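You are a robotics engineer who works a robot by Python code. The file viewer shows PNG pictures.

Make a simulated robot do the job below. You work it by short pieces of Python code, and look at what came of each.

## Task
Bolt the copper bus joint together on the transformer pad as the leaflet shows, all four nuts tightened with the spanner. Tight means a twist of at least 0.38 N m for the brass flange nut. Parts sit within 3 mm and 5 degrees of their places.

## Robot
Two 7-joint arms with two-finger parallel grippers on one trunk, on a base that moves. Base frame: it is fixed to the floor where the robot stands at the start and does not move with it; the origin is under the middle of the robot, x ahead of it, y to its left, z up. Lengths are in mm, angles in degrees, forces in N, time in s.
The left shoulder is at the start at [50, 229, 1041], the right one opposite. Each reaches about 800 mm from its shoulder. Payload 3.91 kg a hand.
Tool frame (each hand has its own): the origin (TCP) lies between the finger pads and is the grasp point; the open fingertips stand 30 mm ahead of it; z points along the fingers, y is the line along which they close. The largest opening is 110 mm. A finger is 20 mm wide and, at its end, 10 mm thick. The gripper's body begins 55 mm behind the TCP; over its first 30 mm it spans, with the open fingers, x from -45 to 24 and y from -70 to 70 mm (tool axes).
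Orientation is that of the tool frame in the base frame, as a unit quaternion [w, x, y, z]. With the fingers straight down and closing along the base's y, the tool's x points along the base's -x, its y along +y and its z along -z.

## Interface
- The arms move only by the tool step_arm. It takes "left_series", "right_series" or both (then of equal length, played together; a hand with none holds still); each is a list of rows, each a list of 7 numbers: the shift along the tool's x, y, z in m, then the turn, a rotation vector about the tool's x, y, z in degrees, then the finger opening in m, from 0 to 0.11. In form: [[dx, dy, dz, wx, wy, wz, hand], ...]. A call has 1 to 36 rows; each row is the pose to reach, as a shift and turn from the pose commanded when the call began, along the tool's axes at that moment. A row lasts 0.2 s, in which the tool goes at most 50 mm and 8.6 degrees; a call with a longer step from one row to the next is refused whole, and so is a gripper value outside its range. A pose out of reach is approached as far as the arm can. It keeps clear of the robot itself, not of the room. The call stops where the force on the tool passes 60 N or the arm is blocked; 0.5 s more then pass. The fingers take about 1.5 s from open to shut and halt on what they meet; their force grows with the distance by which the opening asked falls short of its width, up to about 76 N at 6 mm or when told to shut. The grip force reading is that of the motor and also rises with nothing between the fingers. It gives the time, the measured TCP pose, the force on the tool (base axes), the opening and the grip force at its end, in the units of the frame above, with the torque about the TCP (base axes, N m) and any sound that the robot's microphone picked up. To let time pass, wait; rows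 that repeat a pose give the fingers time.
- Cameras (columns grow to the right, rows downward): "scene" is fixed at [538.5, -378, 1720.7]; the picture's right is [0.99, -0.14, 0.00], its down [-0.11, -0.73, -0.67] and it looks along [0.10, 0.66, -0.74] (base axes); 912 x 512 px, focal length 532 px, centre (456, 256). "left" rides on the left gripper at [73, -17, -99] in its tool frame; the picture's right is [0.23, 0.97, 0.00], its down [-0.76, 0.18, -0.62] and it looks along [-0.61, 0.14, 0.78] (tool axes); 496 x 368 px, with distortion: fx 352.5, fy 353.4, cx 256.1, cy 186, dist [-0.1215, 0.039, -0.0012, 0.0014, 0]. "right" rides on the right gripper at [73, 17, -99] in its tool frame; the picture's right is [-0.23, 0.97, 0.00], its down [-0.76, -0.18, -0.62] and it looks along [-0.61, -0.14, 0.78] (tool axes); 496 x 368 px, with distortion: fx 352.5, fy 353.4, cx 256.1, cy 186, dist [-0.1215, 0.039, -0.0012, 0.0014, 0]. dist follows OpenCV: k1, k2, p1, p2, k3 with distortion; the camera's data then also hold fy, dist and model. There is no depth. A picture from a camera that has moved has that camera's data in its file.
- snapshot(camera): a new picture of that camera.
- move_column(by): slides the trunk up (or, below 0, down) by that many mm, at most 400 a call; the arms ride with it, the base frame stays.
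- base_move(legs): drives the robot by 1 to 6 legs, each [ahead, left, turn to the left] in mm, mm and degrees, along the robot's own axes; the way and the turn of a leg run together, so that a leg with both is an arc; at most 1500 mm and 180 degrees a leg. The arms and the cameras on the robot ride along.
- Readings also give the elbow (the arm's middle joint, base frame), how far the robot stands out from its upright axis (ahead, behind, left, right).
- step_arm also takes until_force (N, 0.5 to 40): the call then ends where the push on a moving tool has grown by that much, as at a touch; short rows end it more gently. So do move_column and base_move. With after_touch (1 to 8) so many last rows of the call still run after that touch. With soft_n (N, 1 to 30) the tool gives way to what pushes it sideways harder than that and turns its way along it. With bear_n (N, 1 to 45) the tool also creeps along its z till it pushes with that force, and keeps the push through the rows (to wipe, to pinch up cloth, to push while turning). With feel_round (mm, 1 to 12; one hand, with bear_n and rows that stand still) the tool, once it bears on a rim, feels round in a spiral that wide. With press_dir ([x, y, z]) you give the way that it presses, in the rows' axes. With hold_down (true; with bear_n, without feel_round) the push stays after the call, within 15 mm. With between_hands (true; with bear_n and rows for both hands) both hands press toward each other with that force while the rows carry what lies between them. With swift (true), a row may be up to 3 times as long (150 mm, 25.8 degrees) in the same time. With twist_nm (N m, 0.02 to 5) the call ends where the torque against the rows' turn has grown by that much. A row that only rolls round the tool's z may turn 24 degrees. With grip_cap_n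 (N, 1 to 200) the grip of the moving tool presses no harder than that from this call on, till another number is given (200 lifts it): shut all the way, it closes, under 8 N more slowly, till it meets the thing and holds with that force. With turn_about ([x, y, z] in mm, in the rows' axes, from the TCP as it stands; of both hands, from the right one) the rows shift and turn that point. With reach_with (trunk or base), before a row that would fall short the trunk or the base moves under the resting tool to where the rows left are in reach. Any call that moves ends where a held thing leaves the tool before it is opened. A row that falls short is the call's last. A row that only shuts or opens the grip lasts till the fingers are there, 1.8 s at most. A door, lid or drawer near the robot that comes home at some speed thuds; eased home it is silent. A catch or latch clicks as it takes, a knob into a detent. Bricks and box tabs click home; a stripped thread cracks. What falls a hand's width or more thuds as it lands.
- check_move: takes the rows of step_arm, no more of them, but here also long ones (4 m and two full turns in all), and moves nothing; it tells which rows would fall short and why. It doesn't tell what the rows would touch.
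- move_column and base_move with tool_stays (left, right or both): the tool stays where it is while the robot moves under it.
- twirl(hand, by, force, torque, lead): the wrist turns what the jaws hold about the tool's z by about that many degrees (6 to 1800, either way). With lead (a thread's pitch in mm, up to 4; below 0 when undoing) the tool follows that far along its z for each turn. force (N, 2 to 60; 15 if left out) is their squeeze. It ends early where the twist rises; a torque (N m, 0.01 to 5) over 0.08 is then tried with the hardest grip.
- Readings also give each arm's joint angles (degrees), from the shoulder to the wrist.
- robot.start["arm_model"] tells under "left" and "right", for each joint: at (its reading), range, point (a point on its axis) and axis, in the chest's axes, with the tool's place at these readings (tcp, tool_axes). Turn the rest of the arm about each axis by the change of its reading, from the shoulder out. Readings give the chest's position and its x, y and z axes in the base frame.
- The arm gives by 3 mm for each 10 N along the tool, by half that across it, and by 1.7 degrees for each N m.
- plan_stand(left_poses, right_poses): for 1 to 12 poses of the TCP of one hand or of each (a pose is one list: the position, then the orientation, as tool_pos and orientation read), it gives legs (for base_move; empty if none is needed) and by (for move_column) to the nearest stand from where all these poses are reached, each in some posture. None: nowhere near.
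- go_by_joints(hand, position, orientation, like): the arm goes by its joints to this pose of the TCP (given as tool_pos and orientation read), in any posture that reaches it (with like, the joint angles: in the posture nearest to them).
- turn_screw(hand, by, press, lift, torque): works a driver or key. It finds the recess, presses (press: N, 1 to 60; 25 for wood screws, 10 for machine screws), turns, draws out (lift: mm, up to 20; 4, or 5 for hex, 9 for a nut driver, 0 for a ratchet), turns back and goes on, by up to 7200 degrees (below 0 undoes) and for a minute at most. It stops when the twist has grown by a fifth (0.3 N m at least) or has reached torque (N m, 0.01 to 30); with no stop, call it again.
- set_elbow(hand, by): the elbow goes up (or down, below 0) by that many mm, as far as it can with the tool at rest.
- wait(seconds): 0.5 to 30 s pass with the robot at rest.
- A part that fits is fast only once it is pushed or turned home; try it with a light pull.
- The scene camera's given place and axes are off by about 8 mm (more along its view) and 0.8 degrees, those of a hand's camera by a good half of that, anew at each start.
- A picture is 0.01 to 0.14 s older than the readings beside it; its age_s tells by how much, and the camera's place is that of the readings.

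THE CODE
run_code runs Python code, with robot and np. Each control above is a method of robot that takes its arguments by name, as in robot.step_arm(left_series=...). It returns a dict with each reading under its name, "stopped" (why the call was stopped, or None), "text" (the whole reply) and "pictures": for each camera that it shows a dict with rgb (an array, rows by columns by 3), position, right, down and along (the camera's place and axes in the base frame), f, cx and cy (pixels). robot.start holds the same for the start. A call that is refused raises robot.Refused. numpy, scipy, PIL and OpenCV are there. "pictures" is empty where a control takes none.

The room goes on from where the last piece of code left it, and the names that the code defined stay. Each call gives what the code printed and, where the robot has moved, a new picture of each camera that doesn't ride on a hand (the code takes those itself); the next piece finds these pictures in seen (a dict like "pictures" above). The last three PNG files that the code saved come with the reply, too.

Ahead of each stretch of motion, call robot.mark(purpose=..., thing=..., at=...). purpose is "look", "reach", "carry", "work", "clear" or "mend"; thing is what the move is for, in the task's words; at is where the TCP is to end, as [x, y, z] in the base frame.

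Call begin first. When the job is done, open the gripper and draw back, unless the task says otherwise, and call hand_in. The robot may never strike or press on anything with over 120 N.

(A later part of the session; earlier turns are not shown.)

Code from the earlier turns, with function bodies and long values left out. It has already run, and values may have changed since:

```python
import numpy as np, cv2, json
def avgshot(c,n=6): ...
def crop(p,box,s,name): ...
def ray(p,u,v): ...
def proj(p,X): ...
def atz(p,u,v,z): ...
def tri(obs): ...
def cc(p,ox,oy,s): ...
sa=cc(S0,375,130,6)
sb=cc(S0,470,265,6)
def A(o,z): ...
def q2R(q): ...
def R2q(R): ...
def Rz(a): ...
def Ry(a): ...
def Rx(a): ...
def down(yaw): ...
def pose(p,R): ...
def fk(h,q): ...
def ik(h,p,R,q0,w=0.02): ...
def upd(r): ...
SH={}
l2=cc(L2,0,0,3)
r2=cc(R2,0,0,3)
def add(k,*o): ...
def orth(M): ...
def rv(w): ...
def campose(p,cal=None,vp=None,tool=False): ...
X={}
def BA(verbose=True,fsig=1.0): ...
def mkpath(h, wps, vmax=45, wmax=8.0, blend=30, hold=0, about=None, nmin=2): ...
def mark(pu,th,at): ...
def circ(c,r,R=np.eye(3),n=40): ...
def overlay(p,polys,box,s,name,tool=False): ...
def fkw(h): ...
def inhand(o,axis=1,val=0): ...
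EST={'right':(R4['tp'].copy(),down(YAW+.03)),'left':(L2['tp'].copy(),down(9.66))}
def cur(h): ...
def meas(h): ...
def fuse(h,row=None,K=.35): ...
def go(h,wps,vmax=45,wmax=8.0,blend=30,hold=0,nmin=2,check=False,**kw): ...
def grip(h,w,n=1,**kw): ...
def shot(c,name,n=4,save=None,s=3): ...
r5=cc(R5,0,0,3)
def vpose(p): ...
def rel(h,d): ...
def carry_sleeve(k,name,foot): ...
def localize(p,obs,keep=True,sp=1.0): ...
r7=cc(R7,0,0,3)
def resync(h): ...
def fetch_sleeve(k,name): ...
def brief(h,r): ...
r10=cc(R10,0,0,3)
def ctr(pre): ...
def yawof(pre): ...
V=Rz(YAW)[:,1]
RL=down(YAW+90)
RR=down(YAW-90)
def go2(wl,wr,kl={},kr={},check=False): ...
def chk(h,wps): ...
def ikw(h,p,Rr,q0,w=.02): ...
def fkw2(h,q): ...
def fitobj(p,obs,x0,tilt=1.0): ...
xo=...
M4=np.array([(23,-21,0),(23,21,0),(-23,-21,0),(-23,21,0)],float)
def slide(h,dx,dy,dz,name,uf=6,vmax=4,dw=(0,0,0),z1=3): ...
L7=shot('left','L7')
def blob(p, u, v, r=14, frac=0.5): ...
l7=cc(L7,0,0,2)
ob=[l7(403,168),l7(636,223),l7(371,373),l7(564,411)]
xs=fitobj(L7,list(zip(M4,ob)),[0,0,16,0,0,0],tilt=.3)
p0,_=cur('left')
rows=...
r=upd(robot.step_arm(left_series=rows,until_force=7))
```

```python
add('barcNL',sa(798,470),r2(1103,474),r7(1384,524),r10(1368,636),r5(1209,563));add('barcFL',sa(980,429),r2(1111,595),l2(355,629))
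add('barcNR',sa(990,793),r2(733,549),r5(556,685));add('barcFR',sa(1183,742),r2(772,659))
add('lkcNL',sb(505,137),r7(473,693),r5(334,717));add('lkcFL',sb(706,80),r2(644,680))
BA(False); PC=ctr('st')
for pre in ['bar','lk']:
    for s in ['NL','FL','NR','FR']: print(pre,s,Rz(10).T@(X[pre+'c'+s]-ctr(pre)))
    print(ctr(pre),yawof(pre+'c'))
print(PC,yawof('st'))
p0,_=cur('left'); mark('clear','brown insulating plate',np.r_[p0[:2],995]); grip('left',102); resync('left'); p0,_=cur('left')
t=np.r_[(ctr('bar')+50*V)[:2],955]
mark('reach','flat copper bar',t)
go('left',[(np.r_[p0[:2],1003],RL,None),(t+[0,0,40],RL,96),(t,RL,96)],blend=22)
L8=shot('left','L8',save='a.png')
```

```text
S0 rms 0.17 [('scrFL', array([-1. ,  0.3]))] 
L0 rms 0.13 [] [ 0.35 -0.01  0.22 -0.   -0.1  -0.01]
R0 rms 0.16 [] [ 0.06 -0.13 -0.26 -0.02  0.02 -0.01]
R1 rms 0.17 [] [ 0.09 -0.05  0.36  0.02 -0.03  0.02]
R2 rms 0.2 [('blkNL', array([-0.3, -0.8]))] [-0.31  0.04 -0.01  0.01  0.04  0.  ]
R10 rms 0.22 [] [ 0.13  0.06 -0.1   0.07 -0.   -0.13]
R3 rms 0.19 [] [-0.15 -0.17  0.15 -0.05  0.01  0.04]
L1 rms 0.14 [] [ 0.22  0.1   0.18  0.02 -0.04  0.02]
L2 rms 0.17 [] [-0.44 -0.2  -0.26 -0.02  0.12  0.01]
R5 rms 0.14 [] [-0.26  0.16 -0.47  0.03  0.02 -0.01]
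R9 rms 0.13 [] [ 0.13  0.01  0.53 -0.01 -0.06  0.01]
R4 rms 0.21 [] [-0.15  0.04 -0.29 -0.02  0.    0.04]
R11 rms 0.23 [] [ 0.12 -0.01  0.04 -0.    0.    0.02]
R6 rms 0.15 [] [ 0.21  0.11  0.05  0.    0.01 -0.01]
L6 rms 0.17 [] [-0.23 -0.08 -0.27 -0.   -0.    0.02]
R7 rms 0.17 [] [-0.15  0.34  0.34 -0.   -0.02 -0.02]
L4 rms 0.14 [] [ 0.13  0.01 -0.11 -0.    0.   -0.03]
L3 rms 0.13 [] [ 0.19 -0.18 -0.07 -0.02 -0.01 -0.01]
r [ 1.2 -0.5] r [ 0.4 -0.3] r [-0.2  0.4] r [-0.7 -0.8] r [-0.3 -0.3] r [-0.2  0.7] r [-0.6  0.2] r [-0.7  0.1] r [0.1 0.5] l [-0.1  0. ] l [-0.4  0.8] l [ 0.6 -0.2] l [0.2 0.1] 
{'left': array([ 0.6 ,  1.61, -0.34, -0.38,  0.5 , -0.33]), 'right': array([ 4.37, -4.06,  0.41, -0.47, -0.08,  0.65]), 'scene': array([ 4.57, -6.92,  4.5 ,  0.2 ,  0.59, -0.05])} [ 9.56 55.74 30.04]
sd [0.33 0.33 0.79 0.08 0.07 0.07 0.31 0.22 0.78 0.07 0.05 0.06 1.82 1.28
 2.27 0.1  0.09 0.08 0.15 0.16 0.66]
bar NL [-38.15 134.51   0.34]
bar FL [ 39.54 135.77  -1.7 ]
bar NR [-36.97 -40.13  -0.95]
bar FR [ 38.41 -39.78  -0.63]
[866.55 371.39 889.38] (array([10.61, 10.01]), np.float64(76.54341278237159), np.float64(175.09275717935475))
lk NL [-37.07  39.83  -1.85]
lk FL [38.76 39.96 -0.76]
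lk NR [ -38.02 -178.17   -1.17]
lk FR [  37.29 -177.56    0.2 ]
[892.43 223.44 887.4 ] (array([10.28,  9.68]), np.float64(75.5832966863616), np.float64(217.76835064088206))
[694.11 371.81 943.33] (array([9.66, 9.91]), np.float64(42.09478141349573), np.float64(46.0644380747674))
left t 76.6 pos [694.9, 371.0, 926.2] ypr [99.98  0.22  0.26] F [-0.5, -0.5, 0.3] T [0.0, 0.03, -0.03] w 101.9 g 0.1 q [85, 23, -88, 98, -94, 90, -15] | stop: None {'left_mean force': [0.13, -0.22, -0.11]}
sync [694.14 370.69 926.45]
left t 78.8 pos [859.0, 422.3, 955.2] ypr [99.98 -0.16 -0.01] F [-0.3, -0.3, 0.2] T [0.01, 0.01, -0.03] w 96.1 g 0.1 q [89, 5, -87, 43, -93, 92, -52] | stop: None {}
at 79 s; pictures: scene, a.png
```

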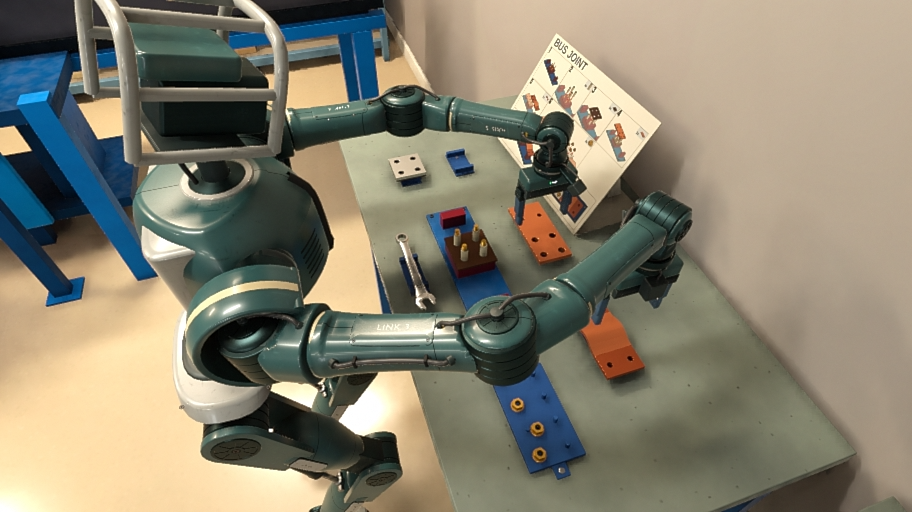

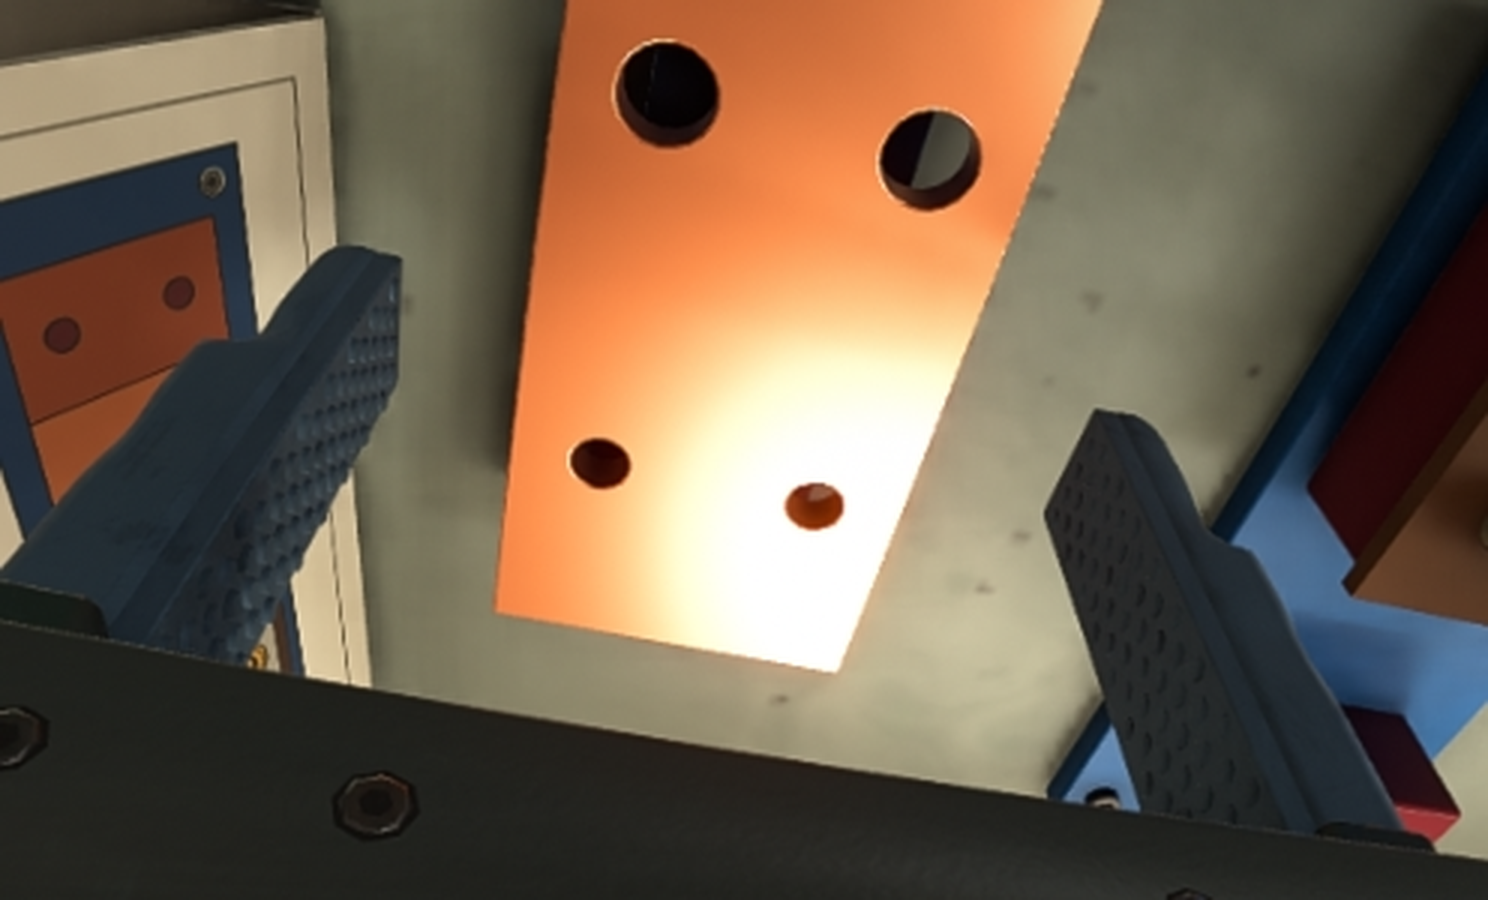

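```python
l8=cc(L8,0,0,3)
localize(L8,[('barFL',l8(667,93)),('barNL',l8(930,159)),('barsF',l8(600,463)),('barsN',l8(814,506)),('barcFL',l8(496,612)),('barcNL',l8(836,673))])
t=np.r_[(ctr('bar')+50*V)[:2],909.7]
mark('reach','flat copper bar',t)
go('left',[(t,down(100),88)],vmax=20)
grip('left',0,grip_cap_n=200); resync('left')
L9=shot('left','L9',save='a.png')
```

```text
loc [ 0.41 -0.14  0.51 -0.05 -0.01 -0.08] res px [-0.1  0.8  0.1  0.2  0.2  0.1  0.6  0.  -2.4 -1.2  1.4 -0.3]
left t 80.2 pos [857.1, 421.6, 908.5] ypr [99.98 -0.07 -0.09] F [-1.1, -0.5, -0.4] T [-0.01, 0.02, -0.02] w 89.2 g 0.0 q [85, 5, -88, 44, -95, 87, -52] | stop: None {}
left t 81.3 pos [857.4, 421.6, 908.7] ypr [99.98 -0.15 -0.18] F [-1.1, 0.2, 0.4] T [0.07, -0.21, -0.04] w 75.5 g 76.0 q [85, 5, -88, 44, -95, 87, -52] | stop: None {'left_mean force': [-0.06, 0.03, -0.19]}
sync [857.16 420.97 908.82]
at 81 s; pictures: scene, a.png
```

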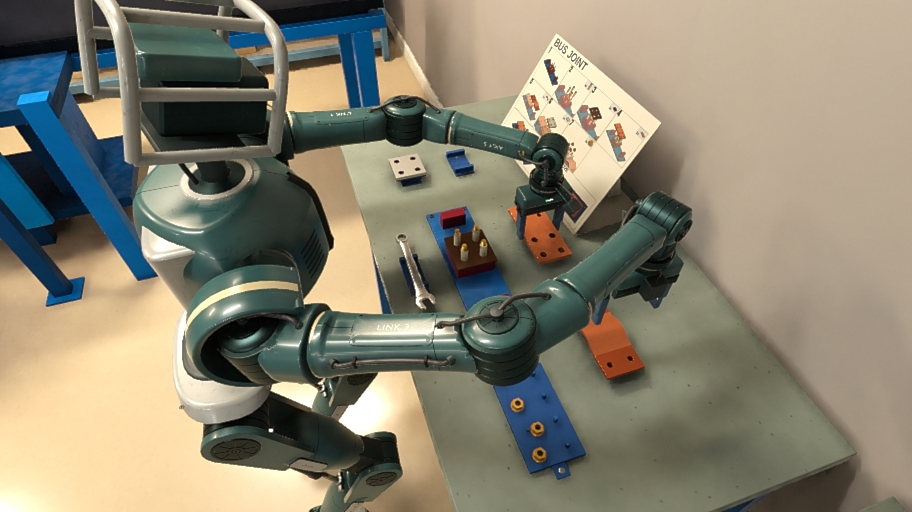

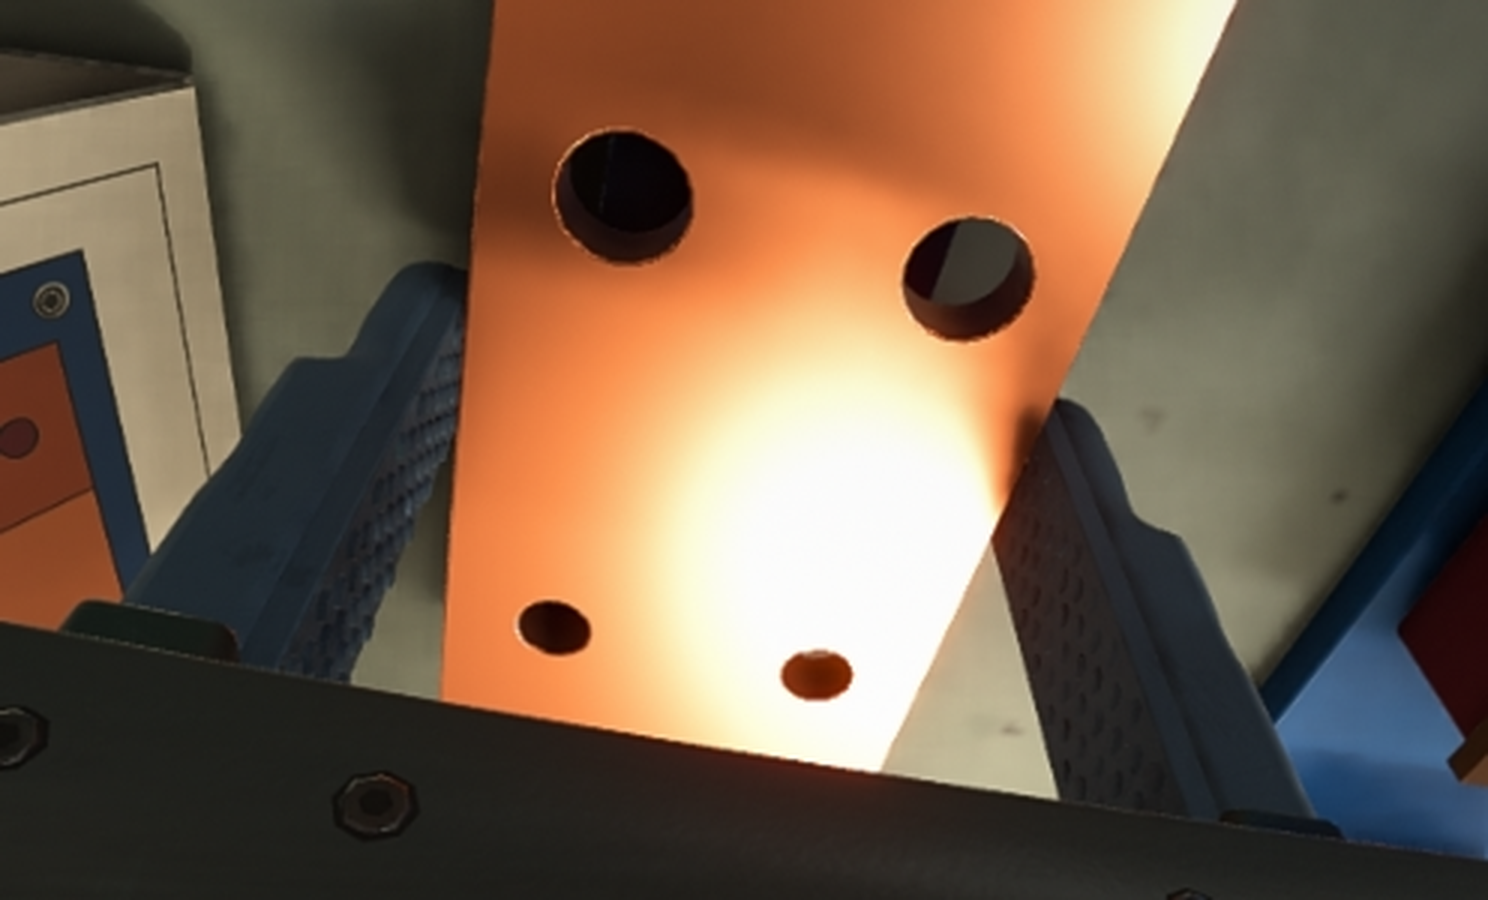

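```python
l9=cc(L9,0,0,3)
MB=[(-23,-21,0),(-23,21,0),(-92,-21,0),(-92,21,0)]
xo=fitobj(L9,list(zip(MB,[l9(623,196),l9(969,279),l9(553,628),l9(817,674)])),[50,0,20,0,0,0],tilt=.4)
p0,_=cur('left'); t=PC+[0,0,18]-RL@xo[:3]
mark('carry','flat copper bar',t)
go('left',[(np.r_[p0[:2],1002],RL,None),(np.r_[t[:2],1002],RL,None),(t,RL,None)],blend=30,vmax=28,hold=1)
L10=shot('left','L10',save='a.png')
```

```text
obj [51.06 -0.18 19.42 -0.08  0.2   0.13] res [ 0.1  0.2  0.  -0.3  0.  -0.1 -0.1  0.1]
left t 84.1 pos [685.1, 422.9, 980.7] ypr [99.98 -0.24 -0.1 ] F [0.9, 0.5, -11.9] T [-0.03, 0.01, -0.02] w 75.5 g 76.0 q [90, 32, -84, 103, -89, 96, -18] | stop: None {}
at 84 s; pictures: scene, a.png
```

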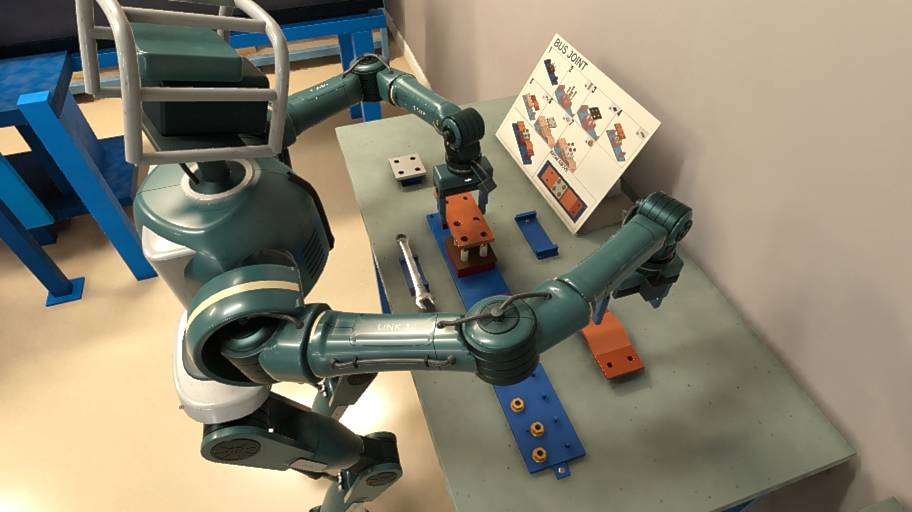

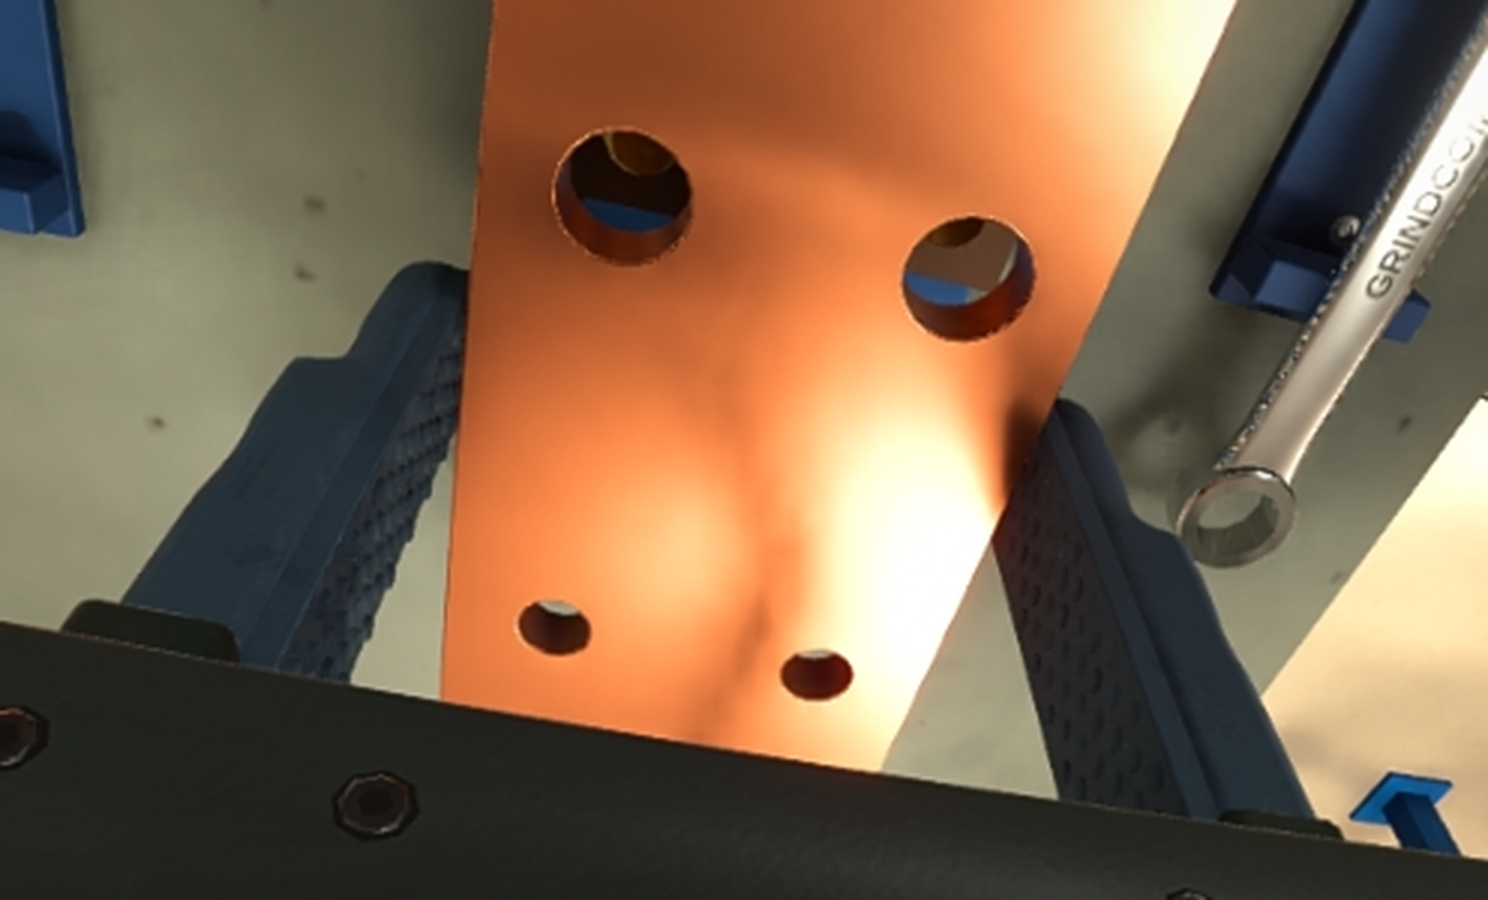

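```python
t=PC-RL@xo[:3]; t[2]=961.8
mark('carry','flat copper bar',t)
go('left',[(t+[0,0,13],RL,None),(t,RL,None)],vmax=4,blend=2,until_force=6)
L11=shot('left','L11',save='a.png')
crop(L11,(170,25,360,135),7,'b.png')
```

```text
left t 85.7 pos [685.1, 423.1, 961.4] ypr [99.98 -0.24 -0.1 ] F [-0.1, -0.1, -10.7] T [-0.02, 0.01, 0.01] w 75.5 g 75.7 q [88, 32, -85, 104, -91, 94, -18] | stop: None {}
at 86 s; pictures: scene, a.png, b.png
```

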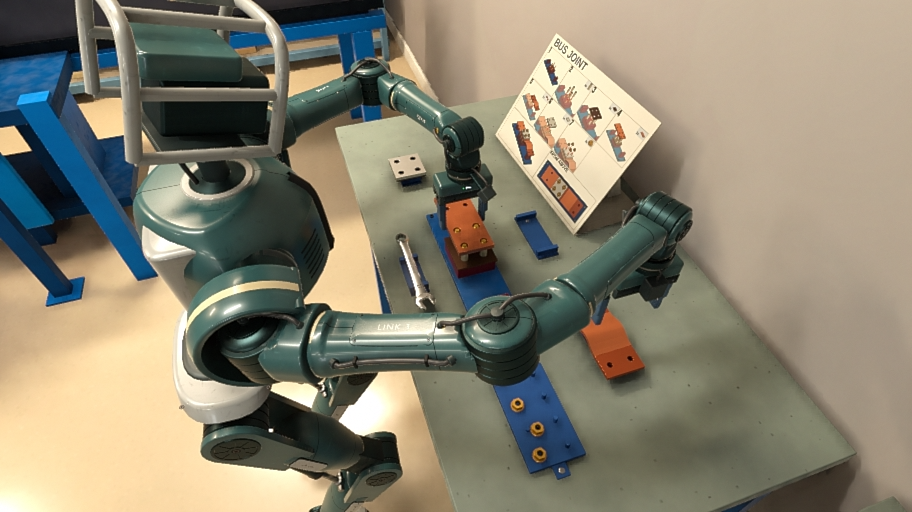

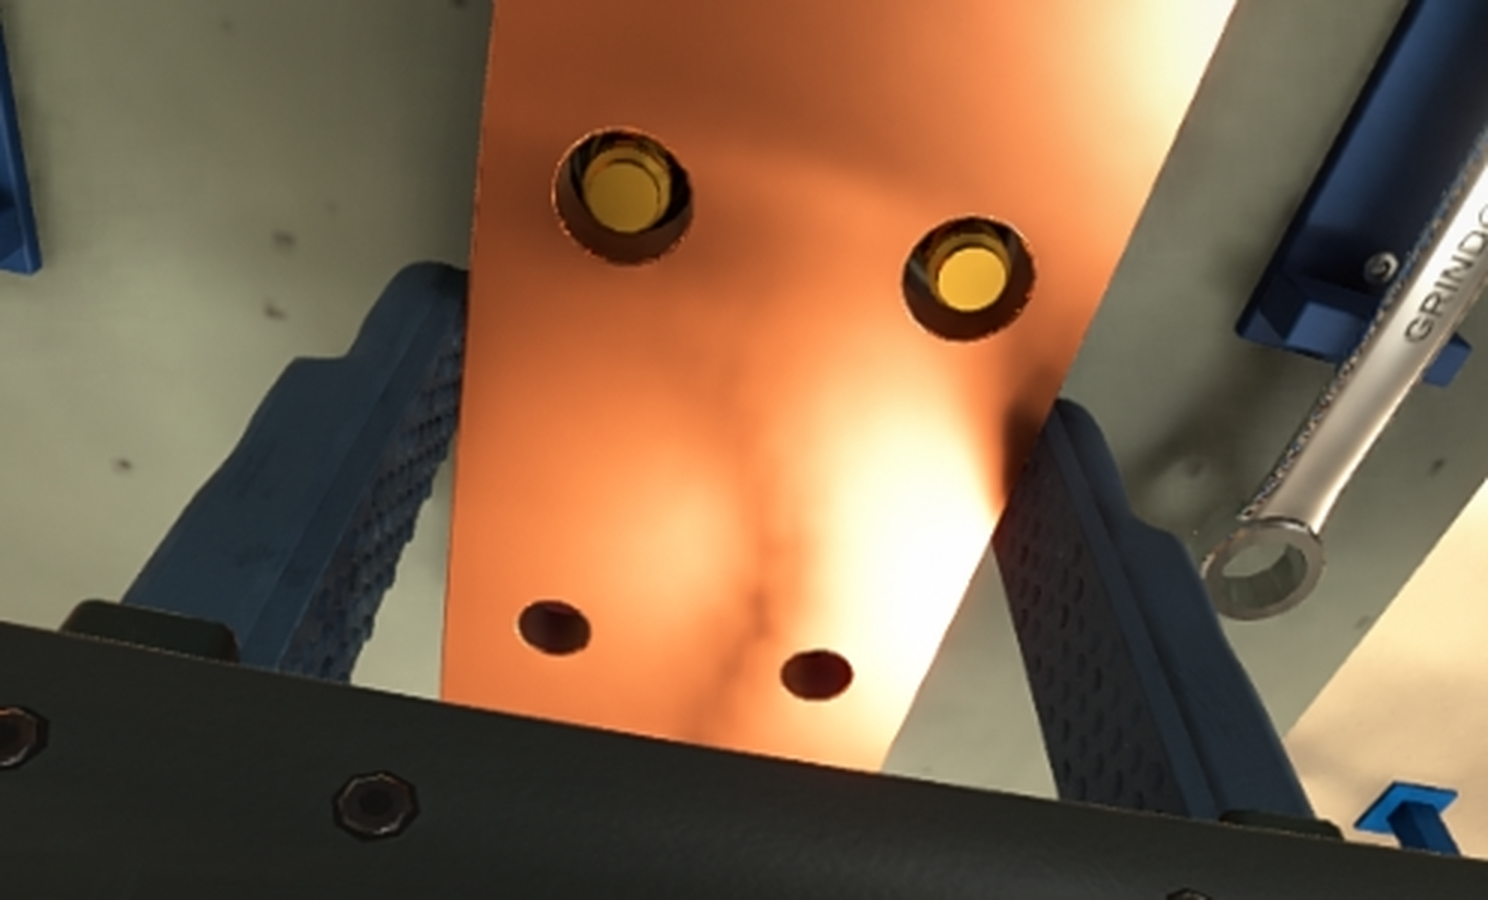

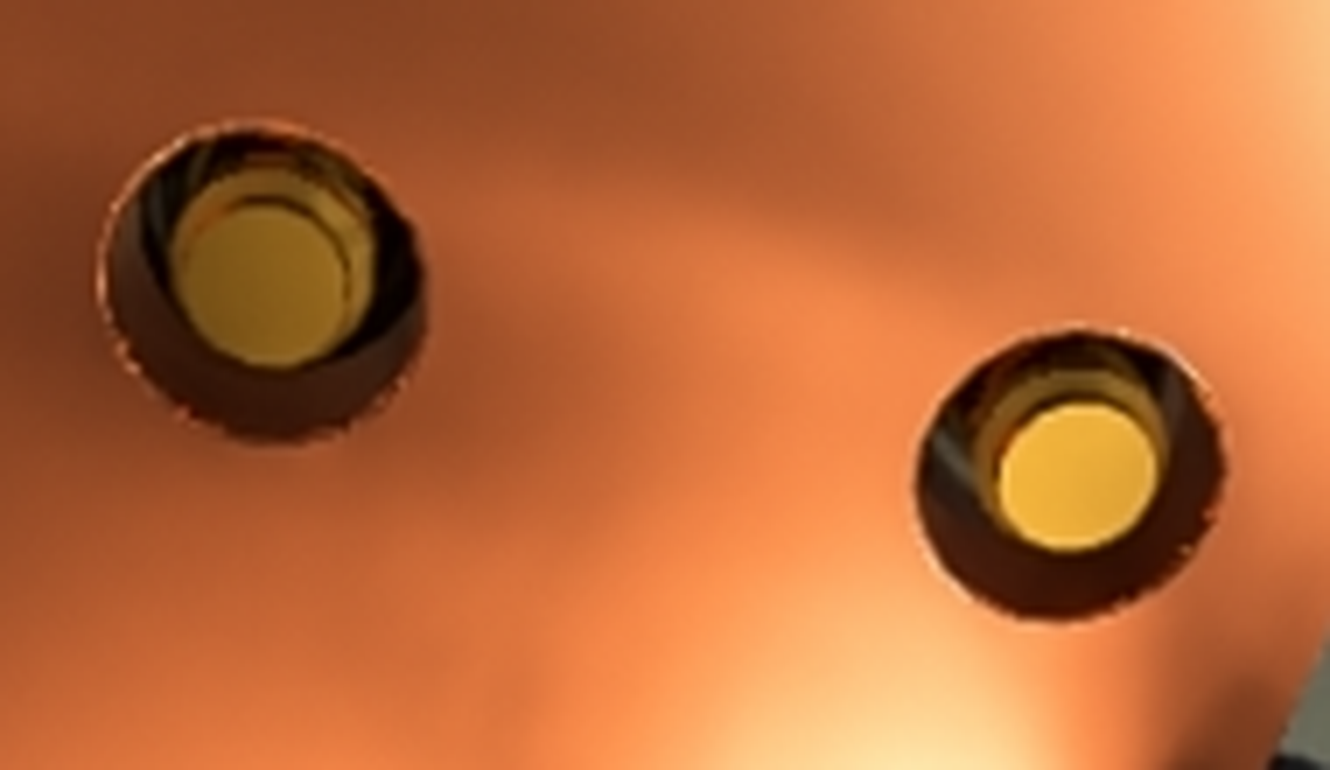

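```python
z=cc(L11,170,25,7)
xs=fitobj(L11,[(MB[0],z(264,285)),(MB[1],z(1077,477))],[51,0,18.3,0,0,0],tilt=.15)
hs=[inhand(z(264,282),2,19.45),inhand(z(1069,476),2,19.45)]; ss=[inhand(z(264,285),2,xs[2]),inhand(z(1077,477),2,xs[2])]
d=np.mean(ss,0)-np.mean(hs,0); print(hs,ss,d)
r=slide('left',d[0],d[1],31.5,'flat copper bar',uf=8,z1=1)
shot('left','tmp',save='a.png',s=2);
```

```text
obj [51.35 -0.11 18.56 -0.    0.    0.17] res [-0.  0.  0. -0.]
[array([ 28.22, -21.25,  19.45]), array([27.89, 20.67, 19.45])] [array([ 28.41, -21.18,  18.56]), array([28.29, 20.82, 18.56])] [ 0.29  0.11 -0.89]
left t 88.4 pos [684.9, 421.9, 935.8] ypr [99.98  0.16  0.01] F [-0.8, -0.1, -7.8] T [0.01, -0.05, 0.0] w 75.5 g 75.2 q [85, 32, -87, 104, -94, 92, -18] | stop: stopped in row 10 (left hand): the force on the tool changed by as much as was asked; the commanded pose now lies on the row's line, as far along as the tool got {}
at 88 s; pictures: scene, a.png
```

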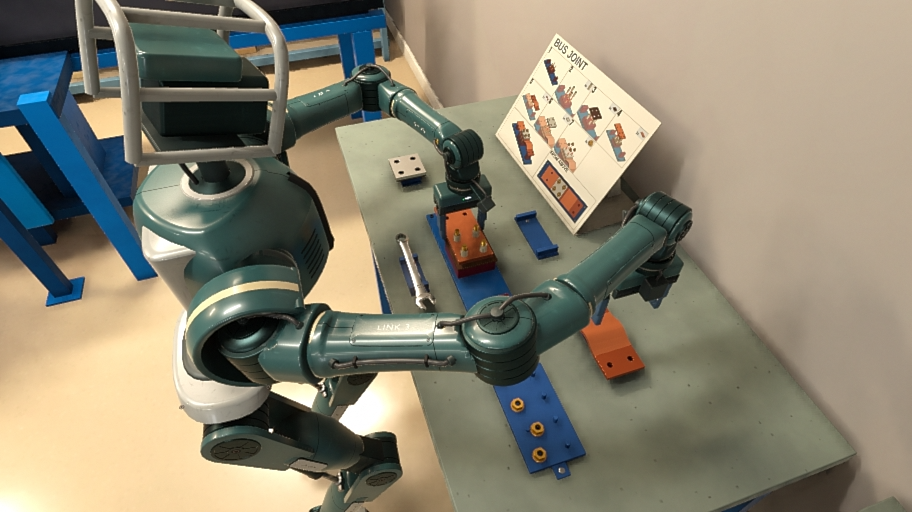

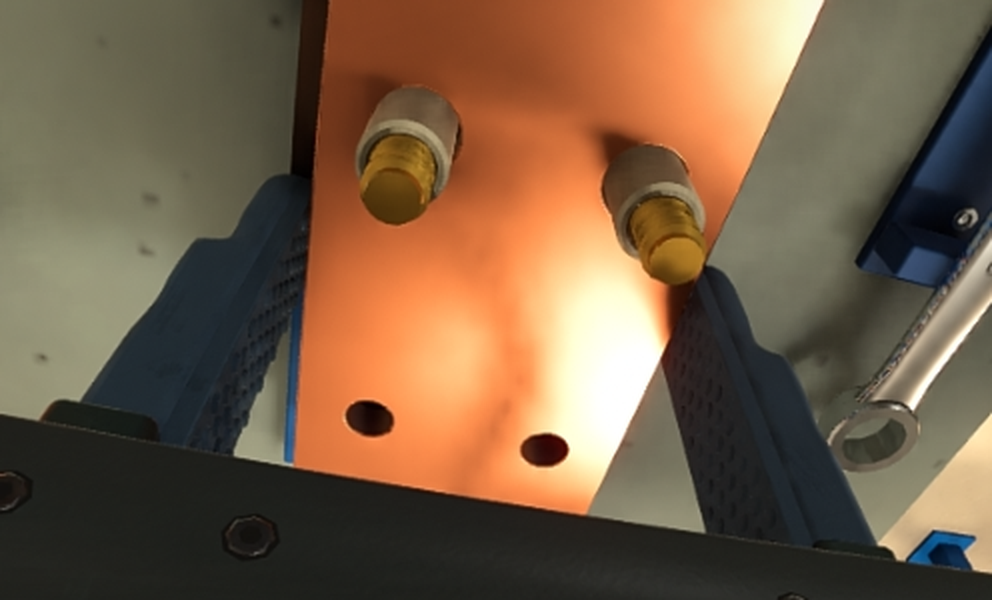

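```python
z=cc(SH['tmp'],0,0,2)
xs=fitobj(SH['tmp'],[(MB[0],z(393,195)),(MB[1],z(677,261))],[51,0,-8,0,0,0],tilt=.15); print(EST['left'][0])
p0,_=cur('left'); mark('carry','flat copper bar',p0-[0,0,4])
go('left',[(p0-[0,0,4],None,None)],vmax=2,hold=1,until_force=10)
shot('left','tmp',save='a.png',s=2); S3=shot('scene','S3'); crop(S3,(420,190,530,300),9,'b.png')
```

```text
obj [52.18 -0.12 -9.15 -0.   -0.    0.71] res [ 0.  0. -0. -0.]
[684.61 421.78 935.24]
left t 89.9 pos [685.0, 421.6, 935.8] ypr [100.07   0.16   0.01] F [-0.1, -1.3, -8.8] T [-0.03, 0.0, -0.04] w 75.5 g 75.4 q [85, 32, -87, 104, -94, 92, -18] | stop: stopped in row 5 (left hand): the force on the tool changed by as much as was asked; the commanded pose now lies on the row's line, as far along as the tool got {}
at 90 s; pictures: scene, a.png, b.png
```

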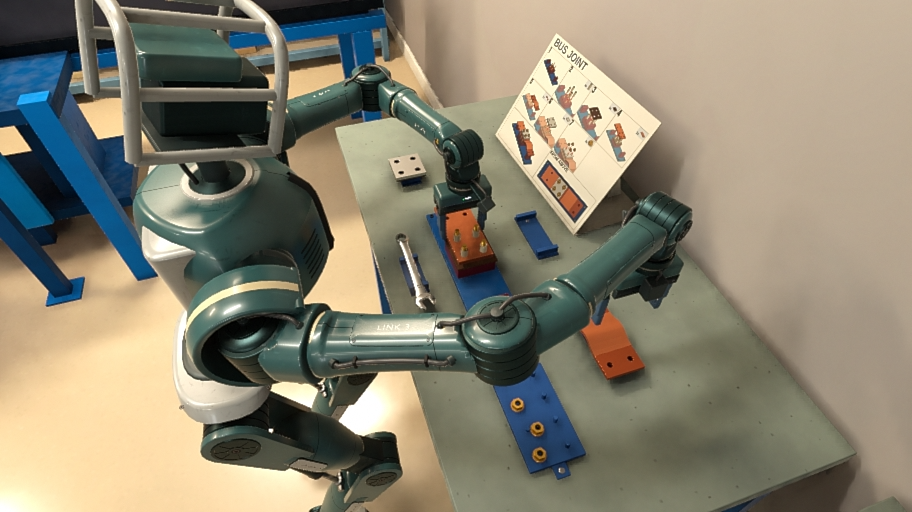

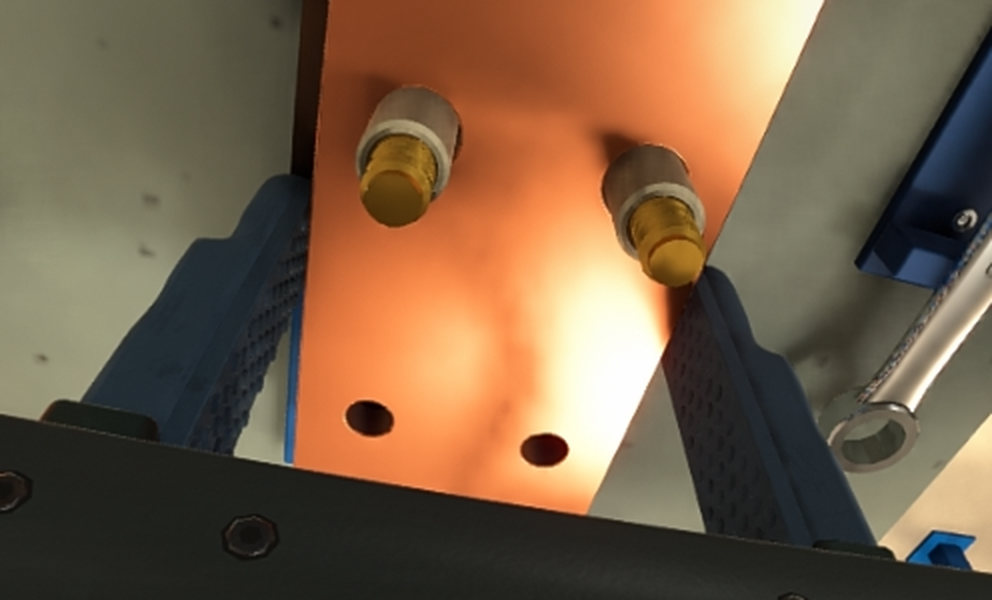

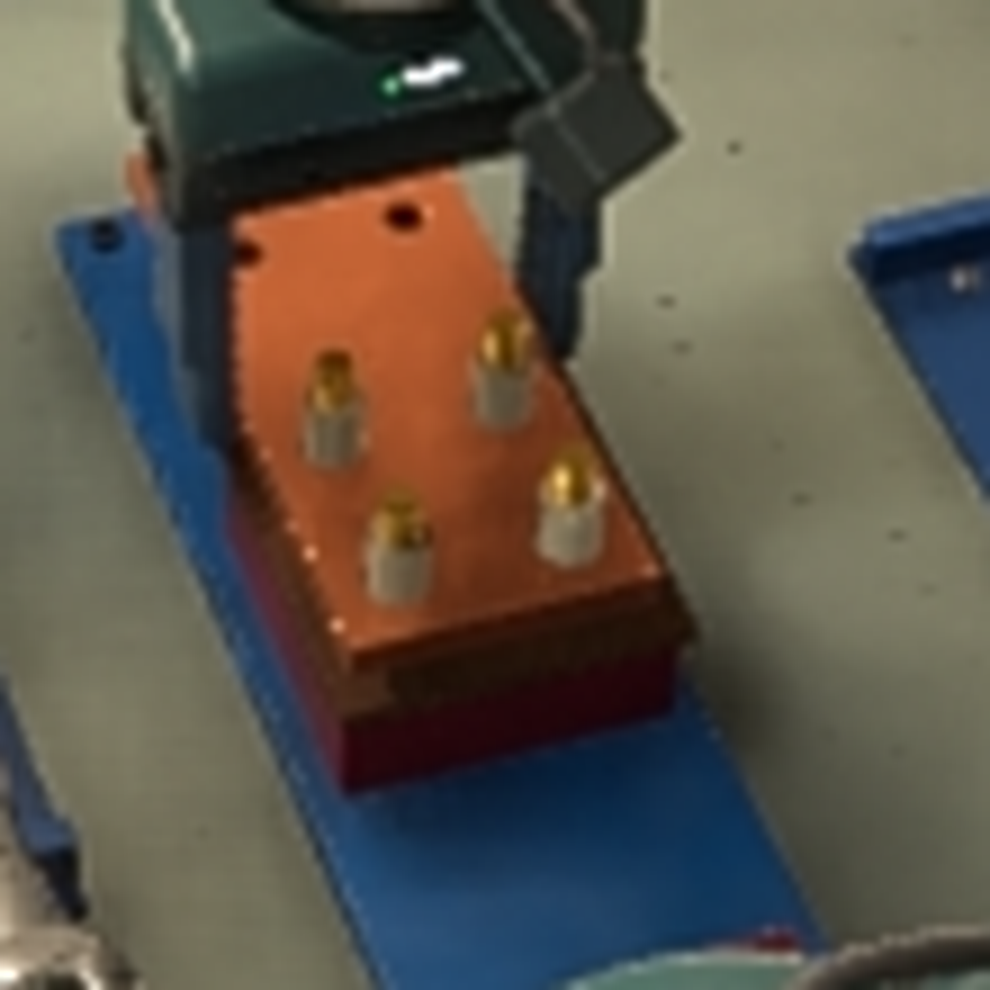

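```python
p0,_=cur('left'); mark('clear','flat copper bar',np.r_[p0[:2],1000])
go('left',[(p0+[0,0,.5],None,90)],hold=1); resync('left'); shot('left','tmp',save='c.png',s=2); p0,_=cur('left')
ts=np.r_[ctr('ste')[:2],960]; tl=np.r_[(ctr('lk')-72*V)[:2],965]
mark('reach','flexible copper link',tl)
go2([(np.r_[p0[:2],1005],RL,None),(ts+[0,0,40],RL,96),(ts,RL,96)],[(tl+[0,0,25],RR,96),(tl,RR,96)],kl=dict(blend=22))
L12=shot('left','L12',save='a.png'); R12=shot('right','R12',save='b.png')
```

```text
left t 92.5 pos [684.7, 421.6, 936.0] ypr [99.9   0.26 -0.22] F [-0.4, -0.2, 0.4] T [0.02, 0.02, -0.01] w 90.3 g 0.0 q [85, 32, -87, 104, -94, 91, -18] | stop: None {'left_mean force': [0.12, -0.04, -0.08]}
sync [684.5  421.64 935.3 ]
left t 95.1 pos [588.1, 689.0, 961.0] ypr [99.82 -0.01  0.16] F [-0.1, -0.4, -0.2] T [0.03, -0.01, -0.03] w 96.5 g 0.0 q [82, 79, -79, 113, -90, 94, -56] | stop: None {}
right t 95.1 pos [905.4, 152.5, 965.9] ypr [-80.02  -0.18   0.15] F [-0.7, 0.3, -0.3] T [-0.05, -0.03, -0.05] w 94.9 g 0.0 q [96, 24, -100, 55, -82, 87, -60] | stop: None {}
at 95 s; pictures: scene, c.png, a.png, b.png
```

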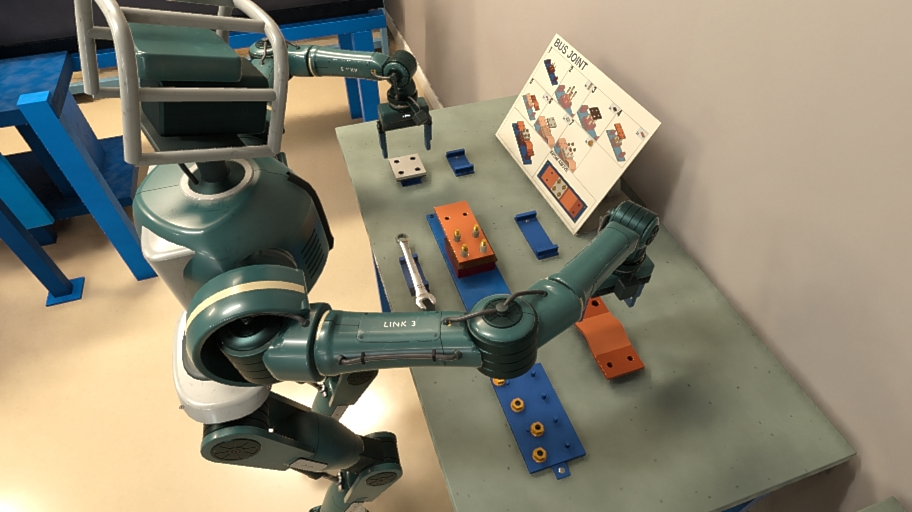

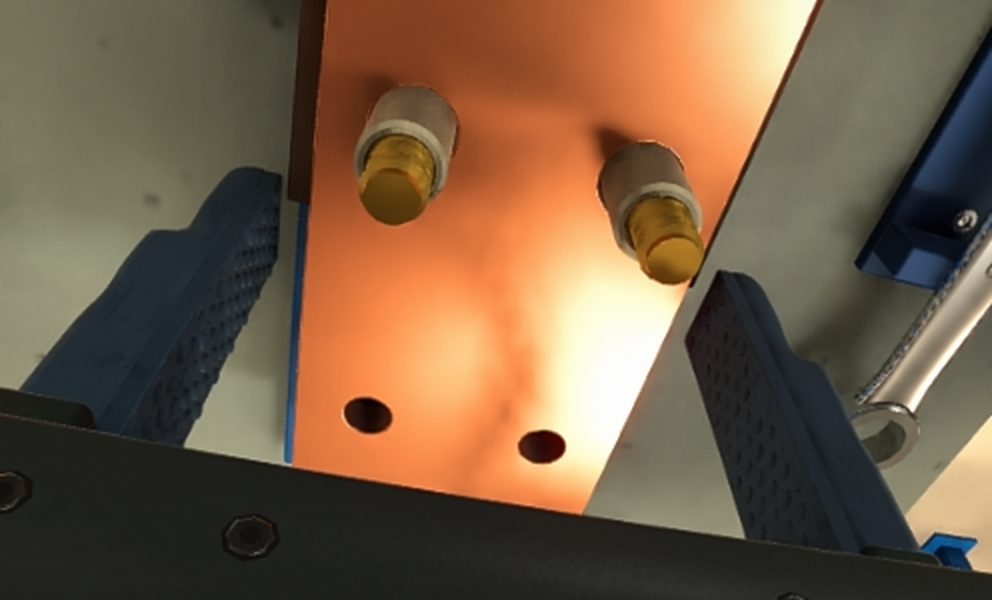

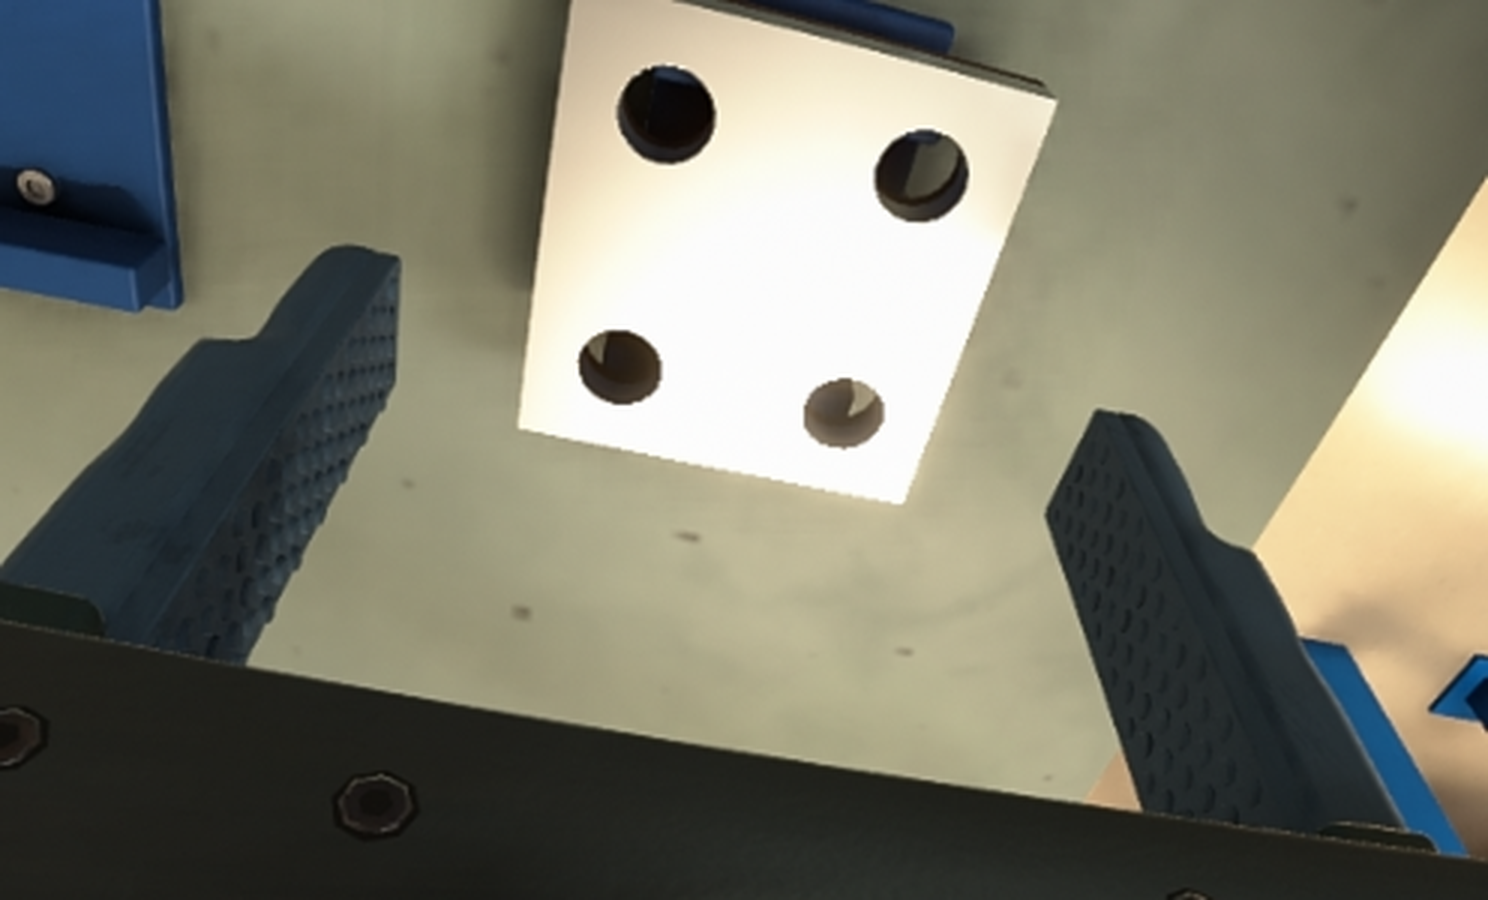

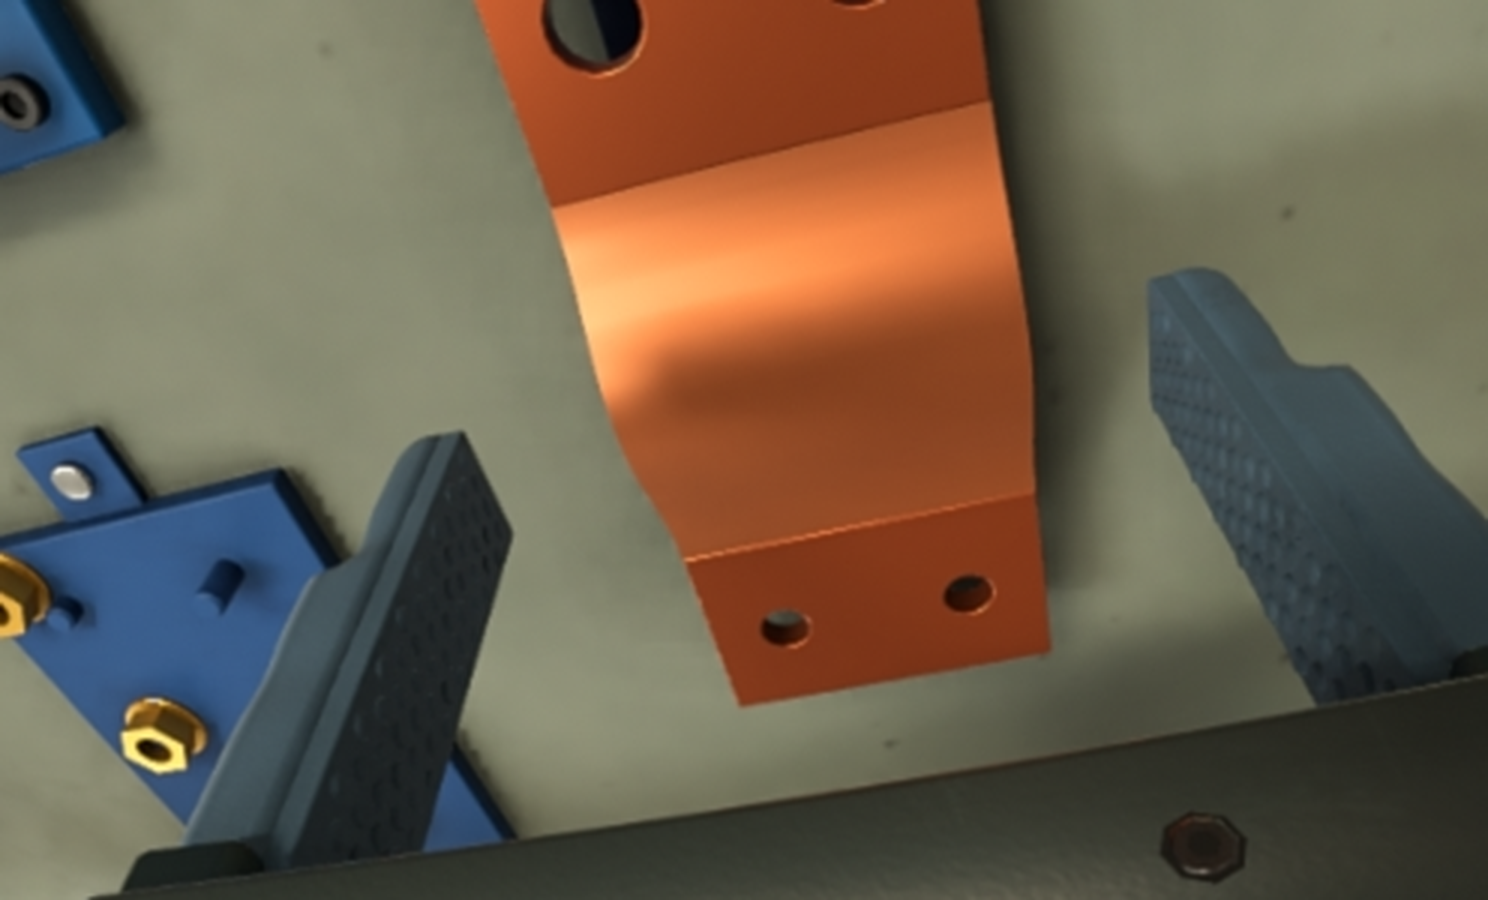

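```python
r12=cc(R12,0,0,3)
localize(R12,[('lkNR',r12(595,23)),('lksN',r12(786,628)),('lksF',r12(969,593)),('lkcNR',r12(741,707)),('lkcFR',r12(1051,651)),('tb1',r12(71,482)),('nut2',r12(153,749)),('scrFR',r12(15,103))])
for o in [r12(552,208),r12(991,100),r12(685,561),r12(1035,492)]:
    print(Rz(10).T@(atz(campose(R12),o[1],o[2],887.4)-ctr('lk')))
t=np.r_[(ctr('lk')-72*V)[:2],909]
mark('reach','flexible copper link',t)
go('right',[(t,RR,88)],vmax=20)
grip('right',0,grip_cap_n=200); resync('right')
R13=shot('right','R13',save='a.png')
```

```text
loc [-0.9   0.25  0.16 -0.06 -0.09 -0.12] res px [-0.5  0.1  0.2  0.5 -0.1  0.8 -0.1 -0.7 -0.3  0.1  0.3  0.4  0.1  0.4
  0.5 -1.3]
[-37.62 -49.62   0.  ]
[ 37.94 -49.81   0.  ]
[ -37.76 -130.27    0.  ]
[  37.61 -130.54    0.  ]
right t 96.7 pos [905.7, 152.9, 909.3] ypr [-80.02   0.     0.  ] F [-0.9, 0.4, -0.2] T [0.01, 0.02, 0.02] w 87.3 g 0.0 q [90, 24, -101, 54, -84, 82, -60] | stop: None {}
right t 97.9 pos [905.8, 152.9, 909.2] ypr [-80.02  -0.07  -0.09] F [-3.3, 0.3, 1.1] T [0.09, -0.12, 0.05] w 75.8 g 76.4 q [90, 23, -100, 54, -83, 82, -61] | stop: None {'right_mean force': [-1.82, 0.01, 0.47]}
sync [905.77 152.35 908.96]
at 98 s; pictures: scene, a.png
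```

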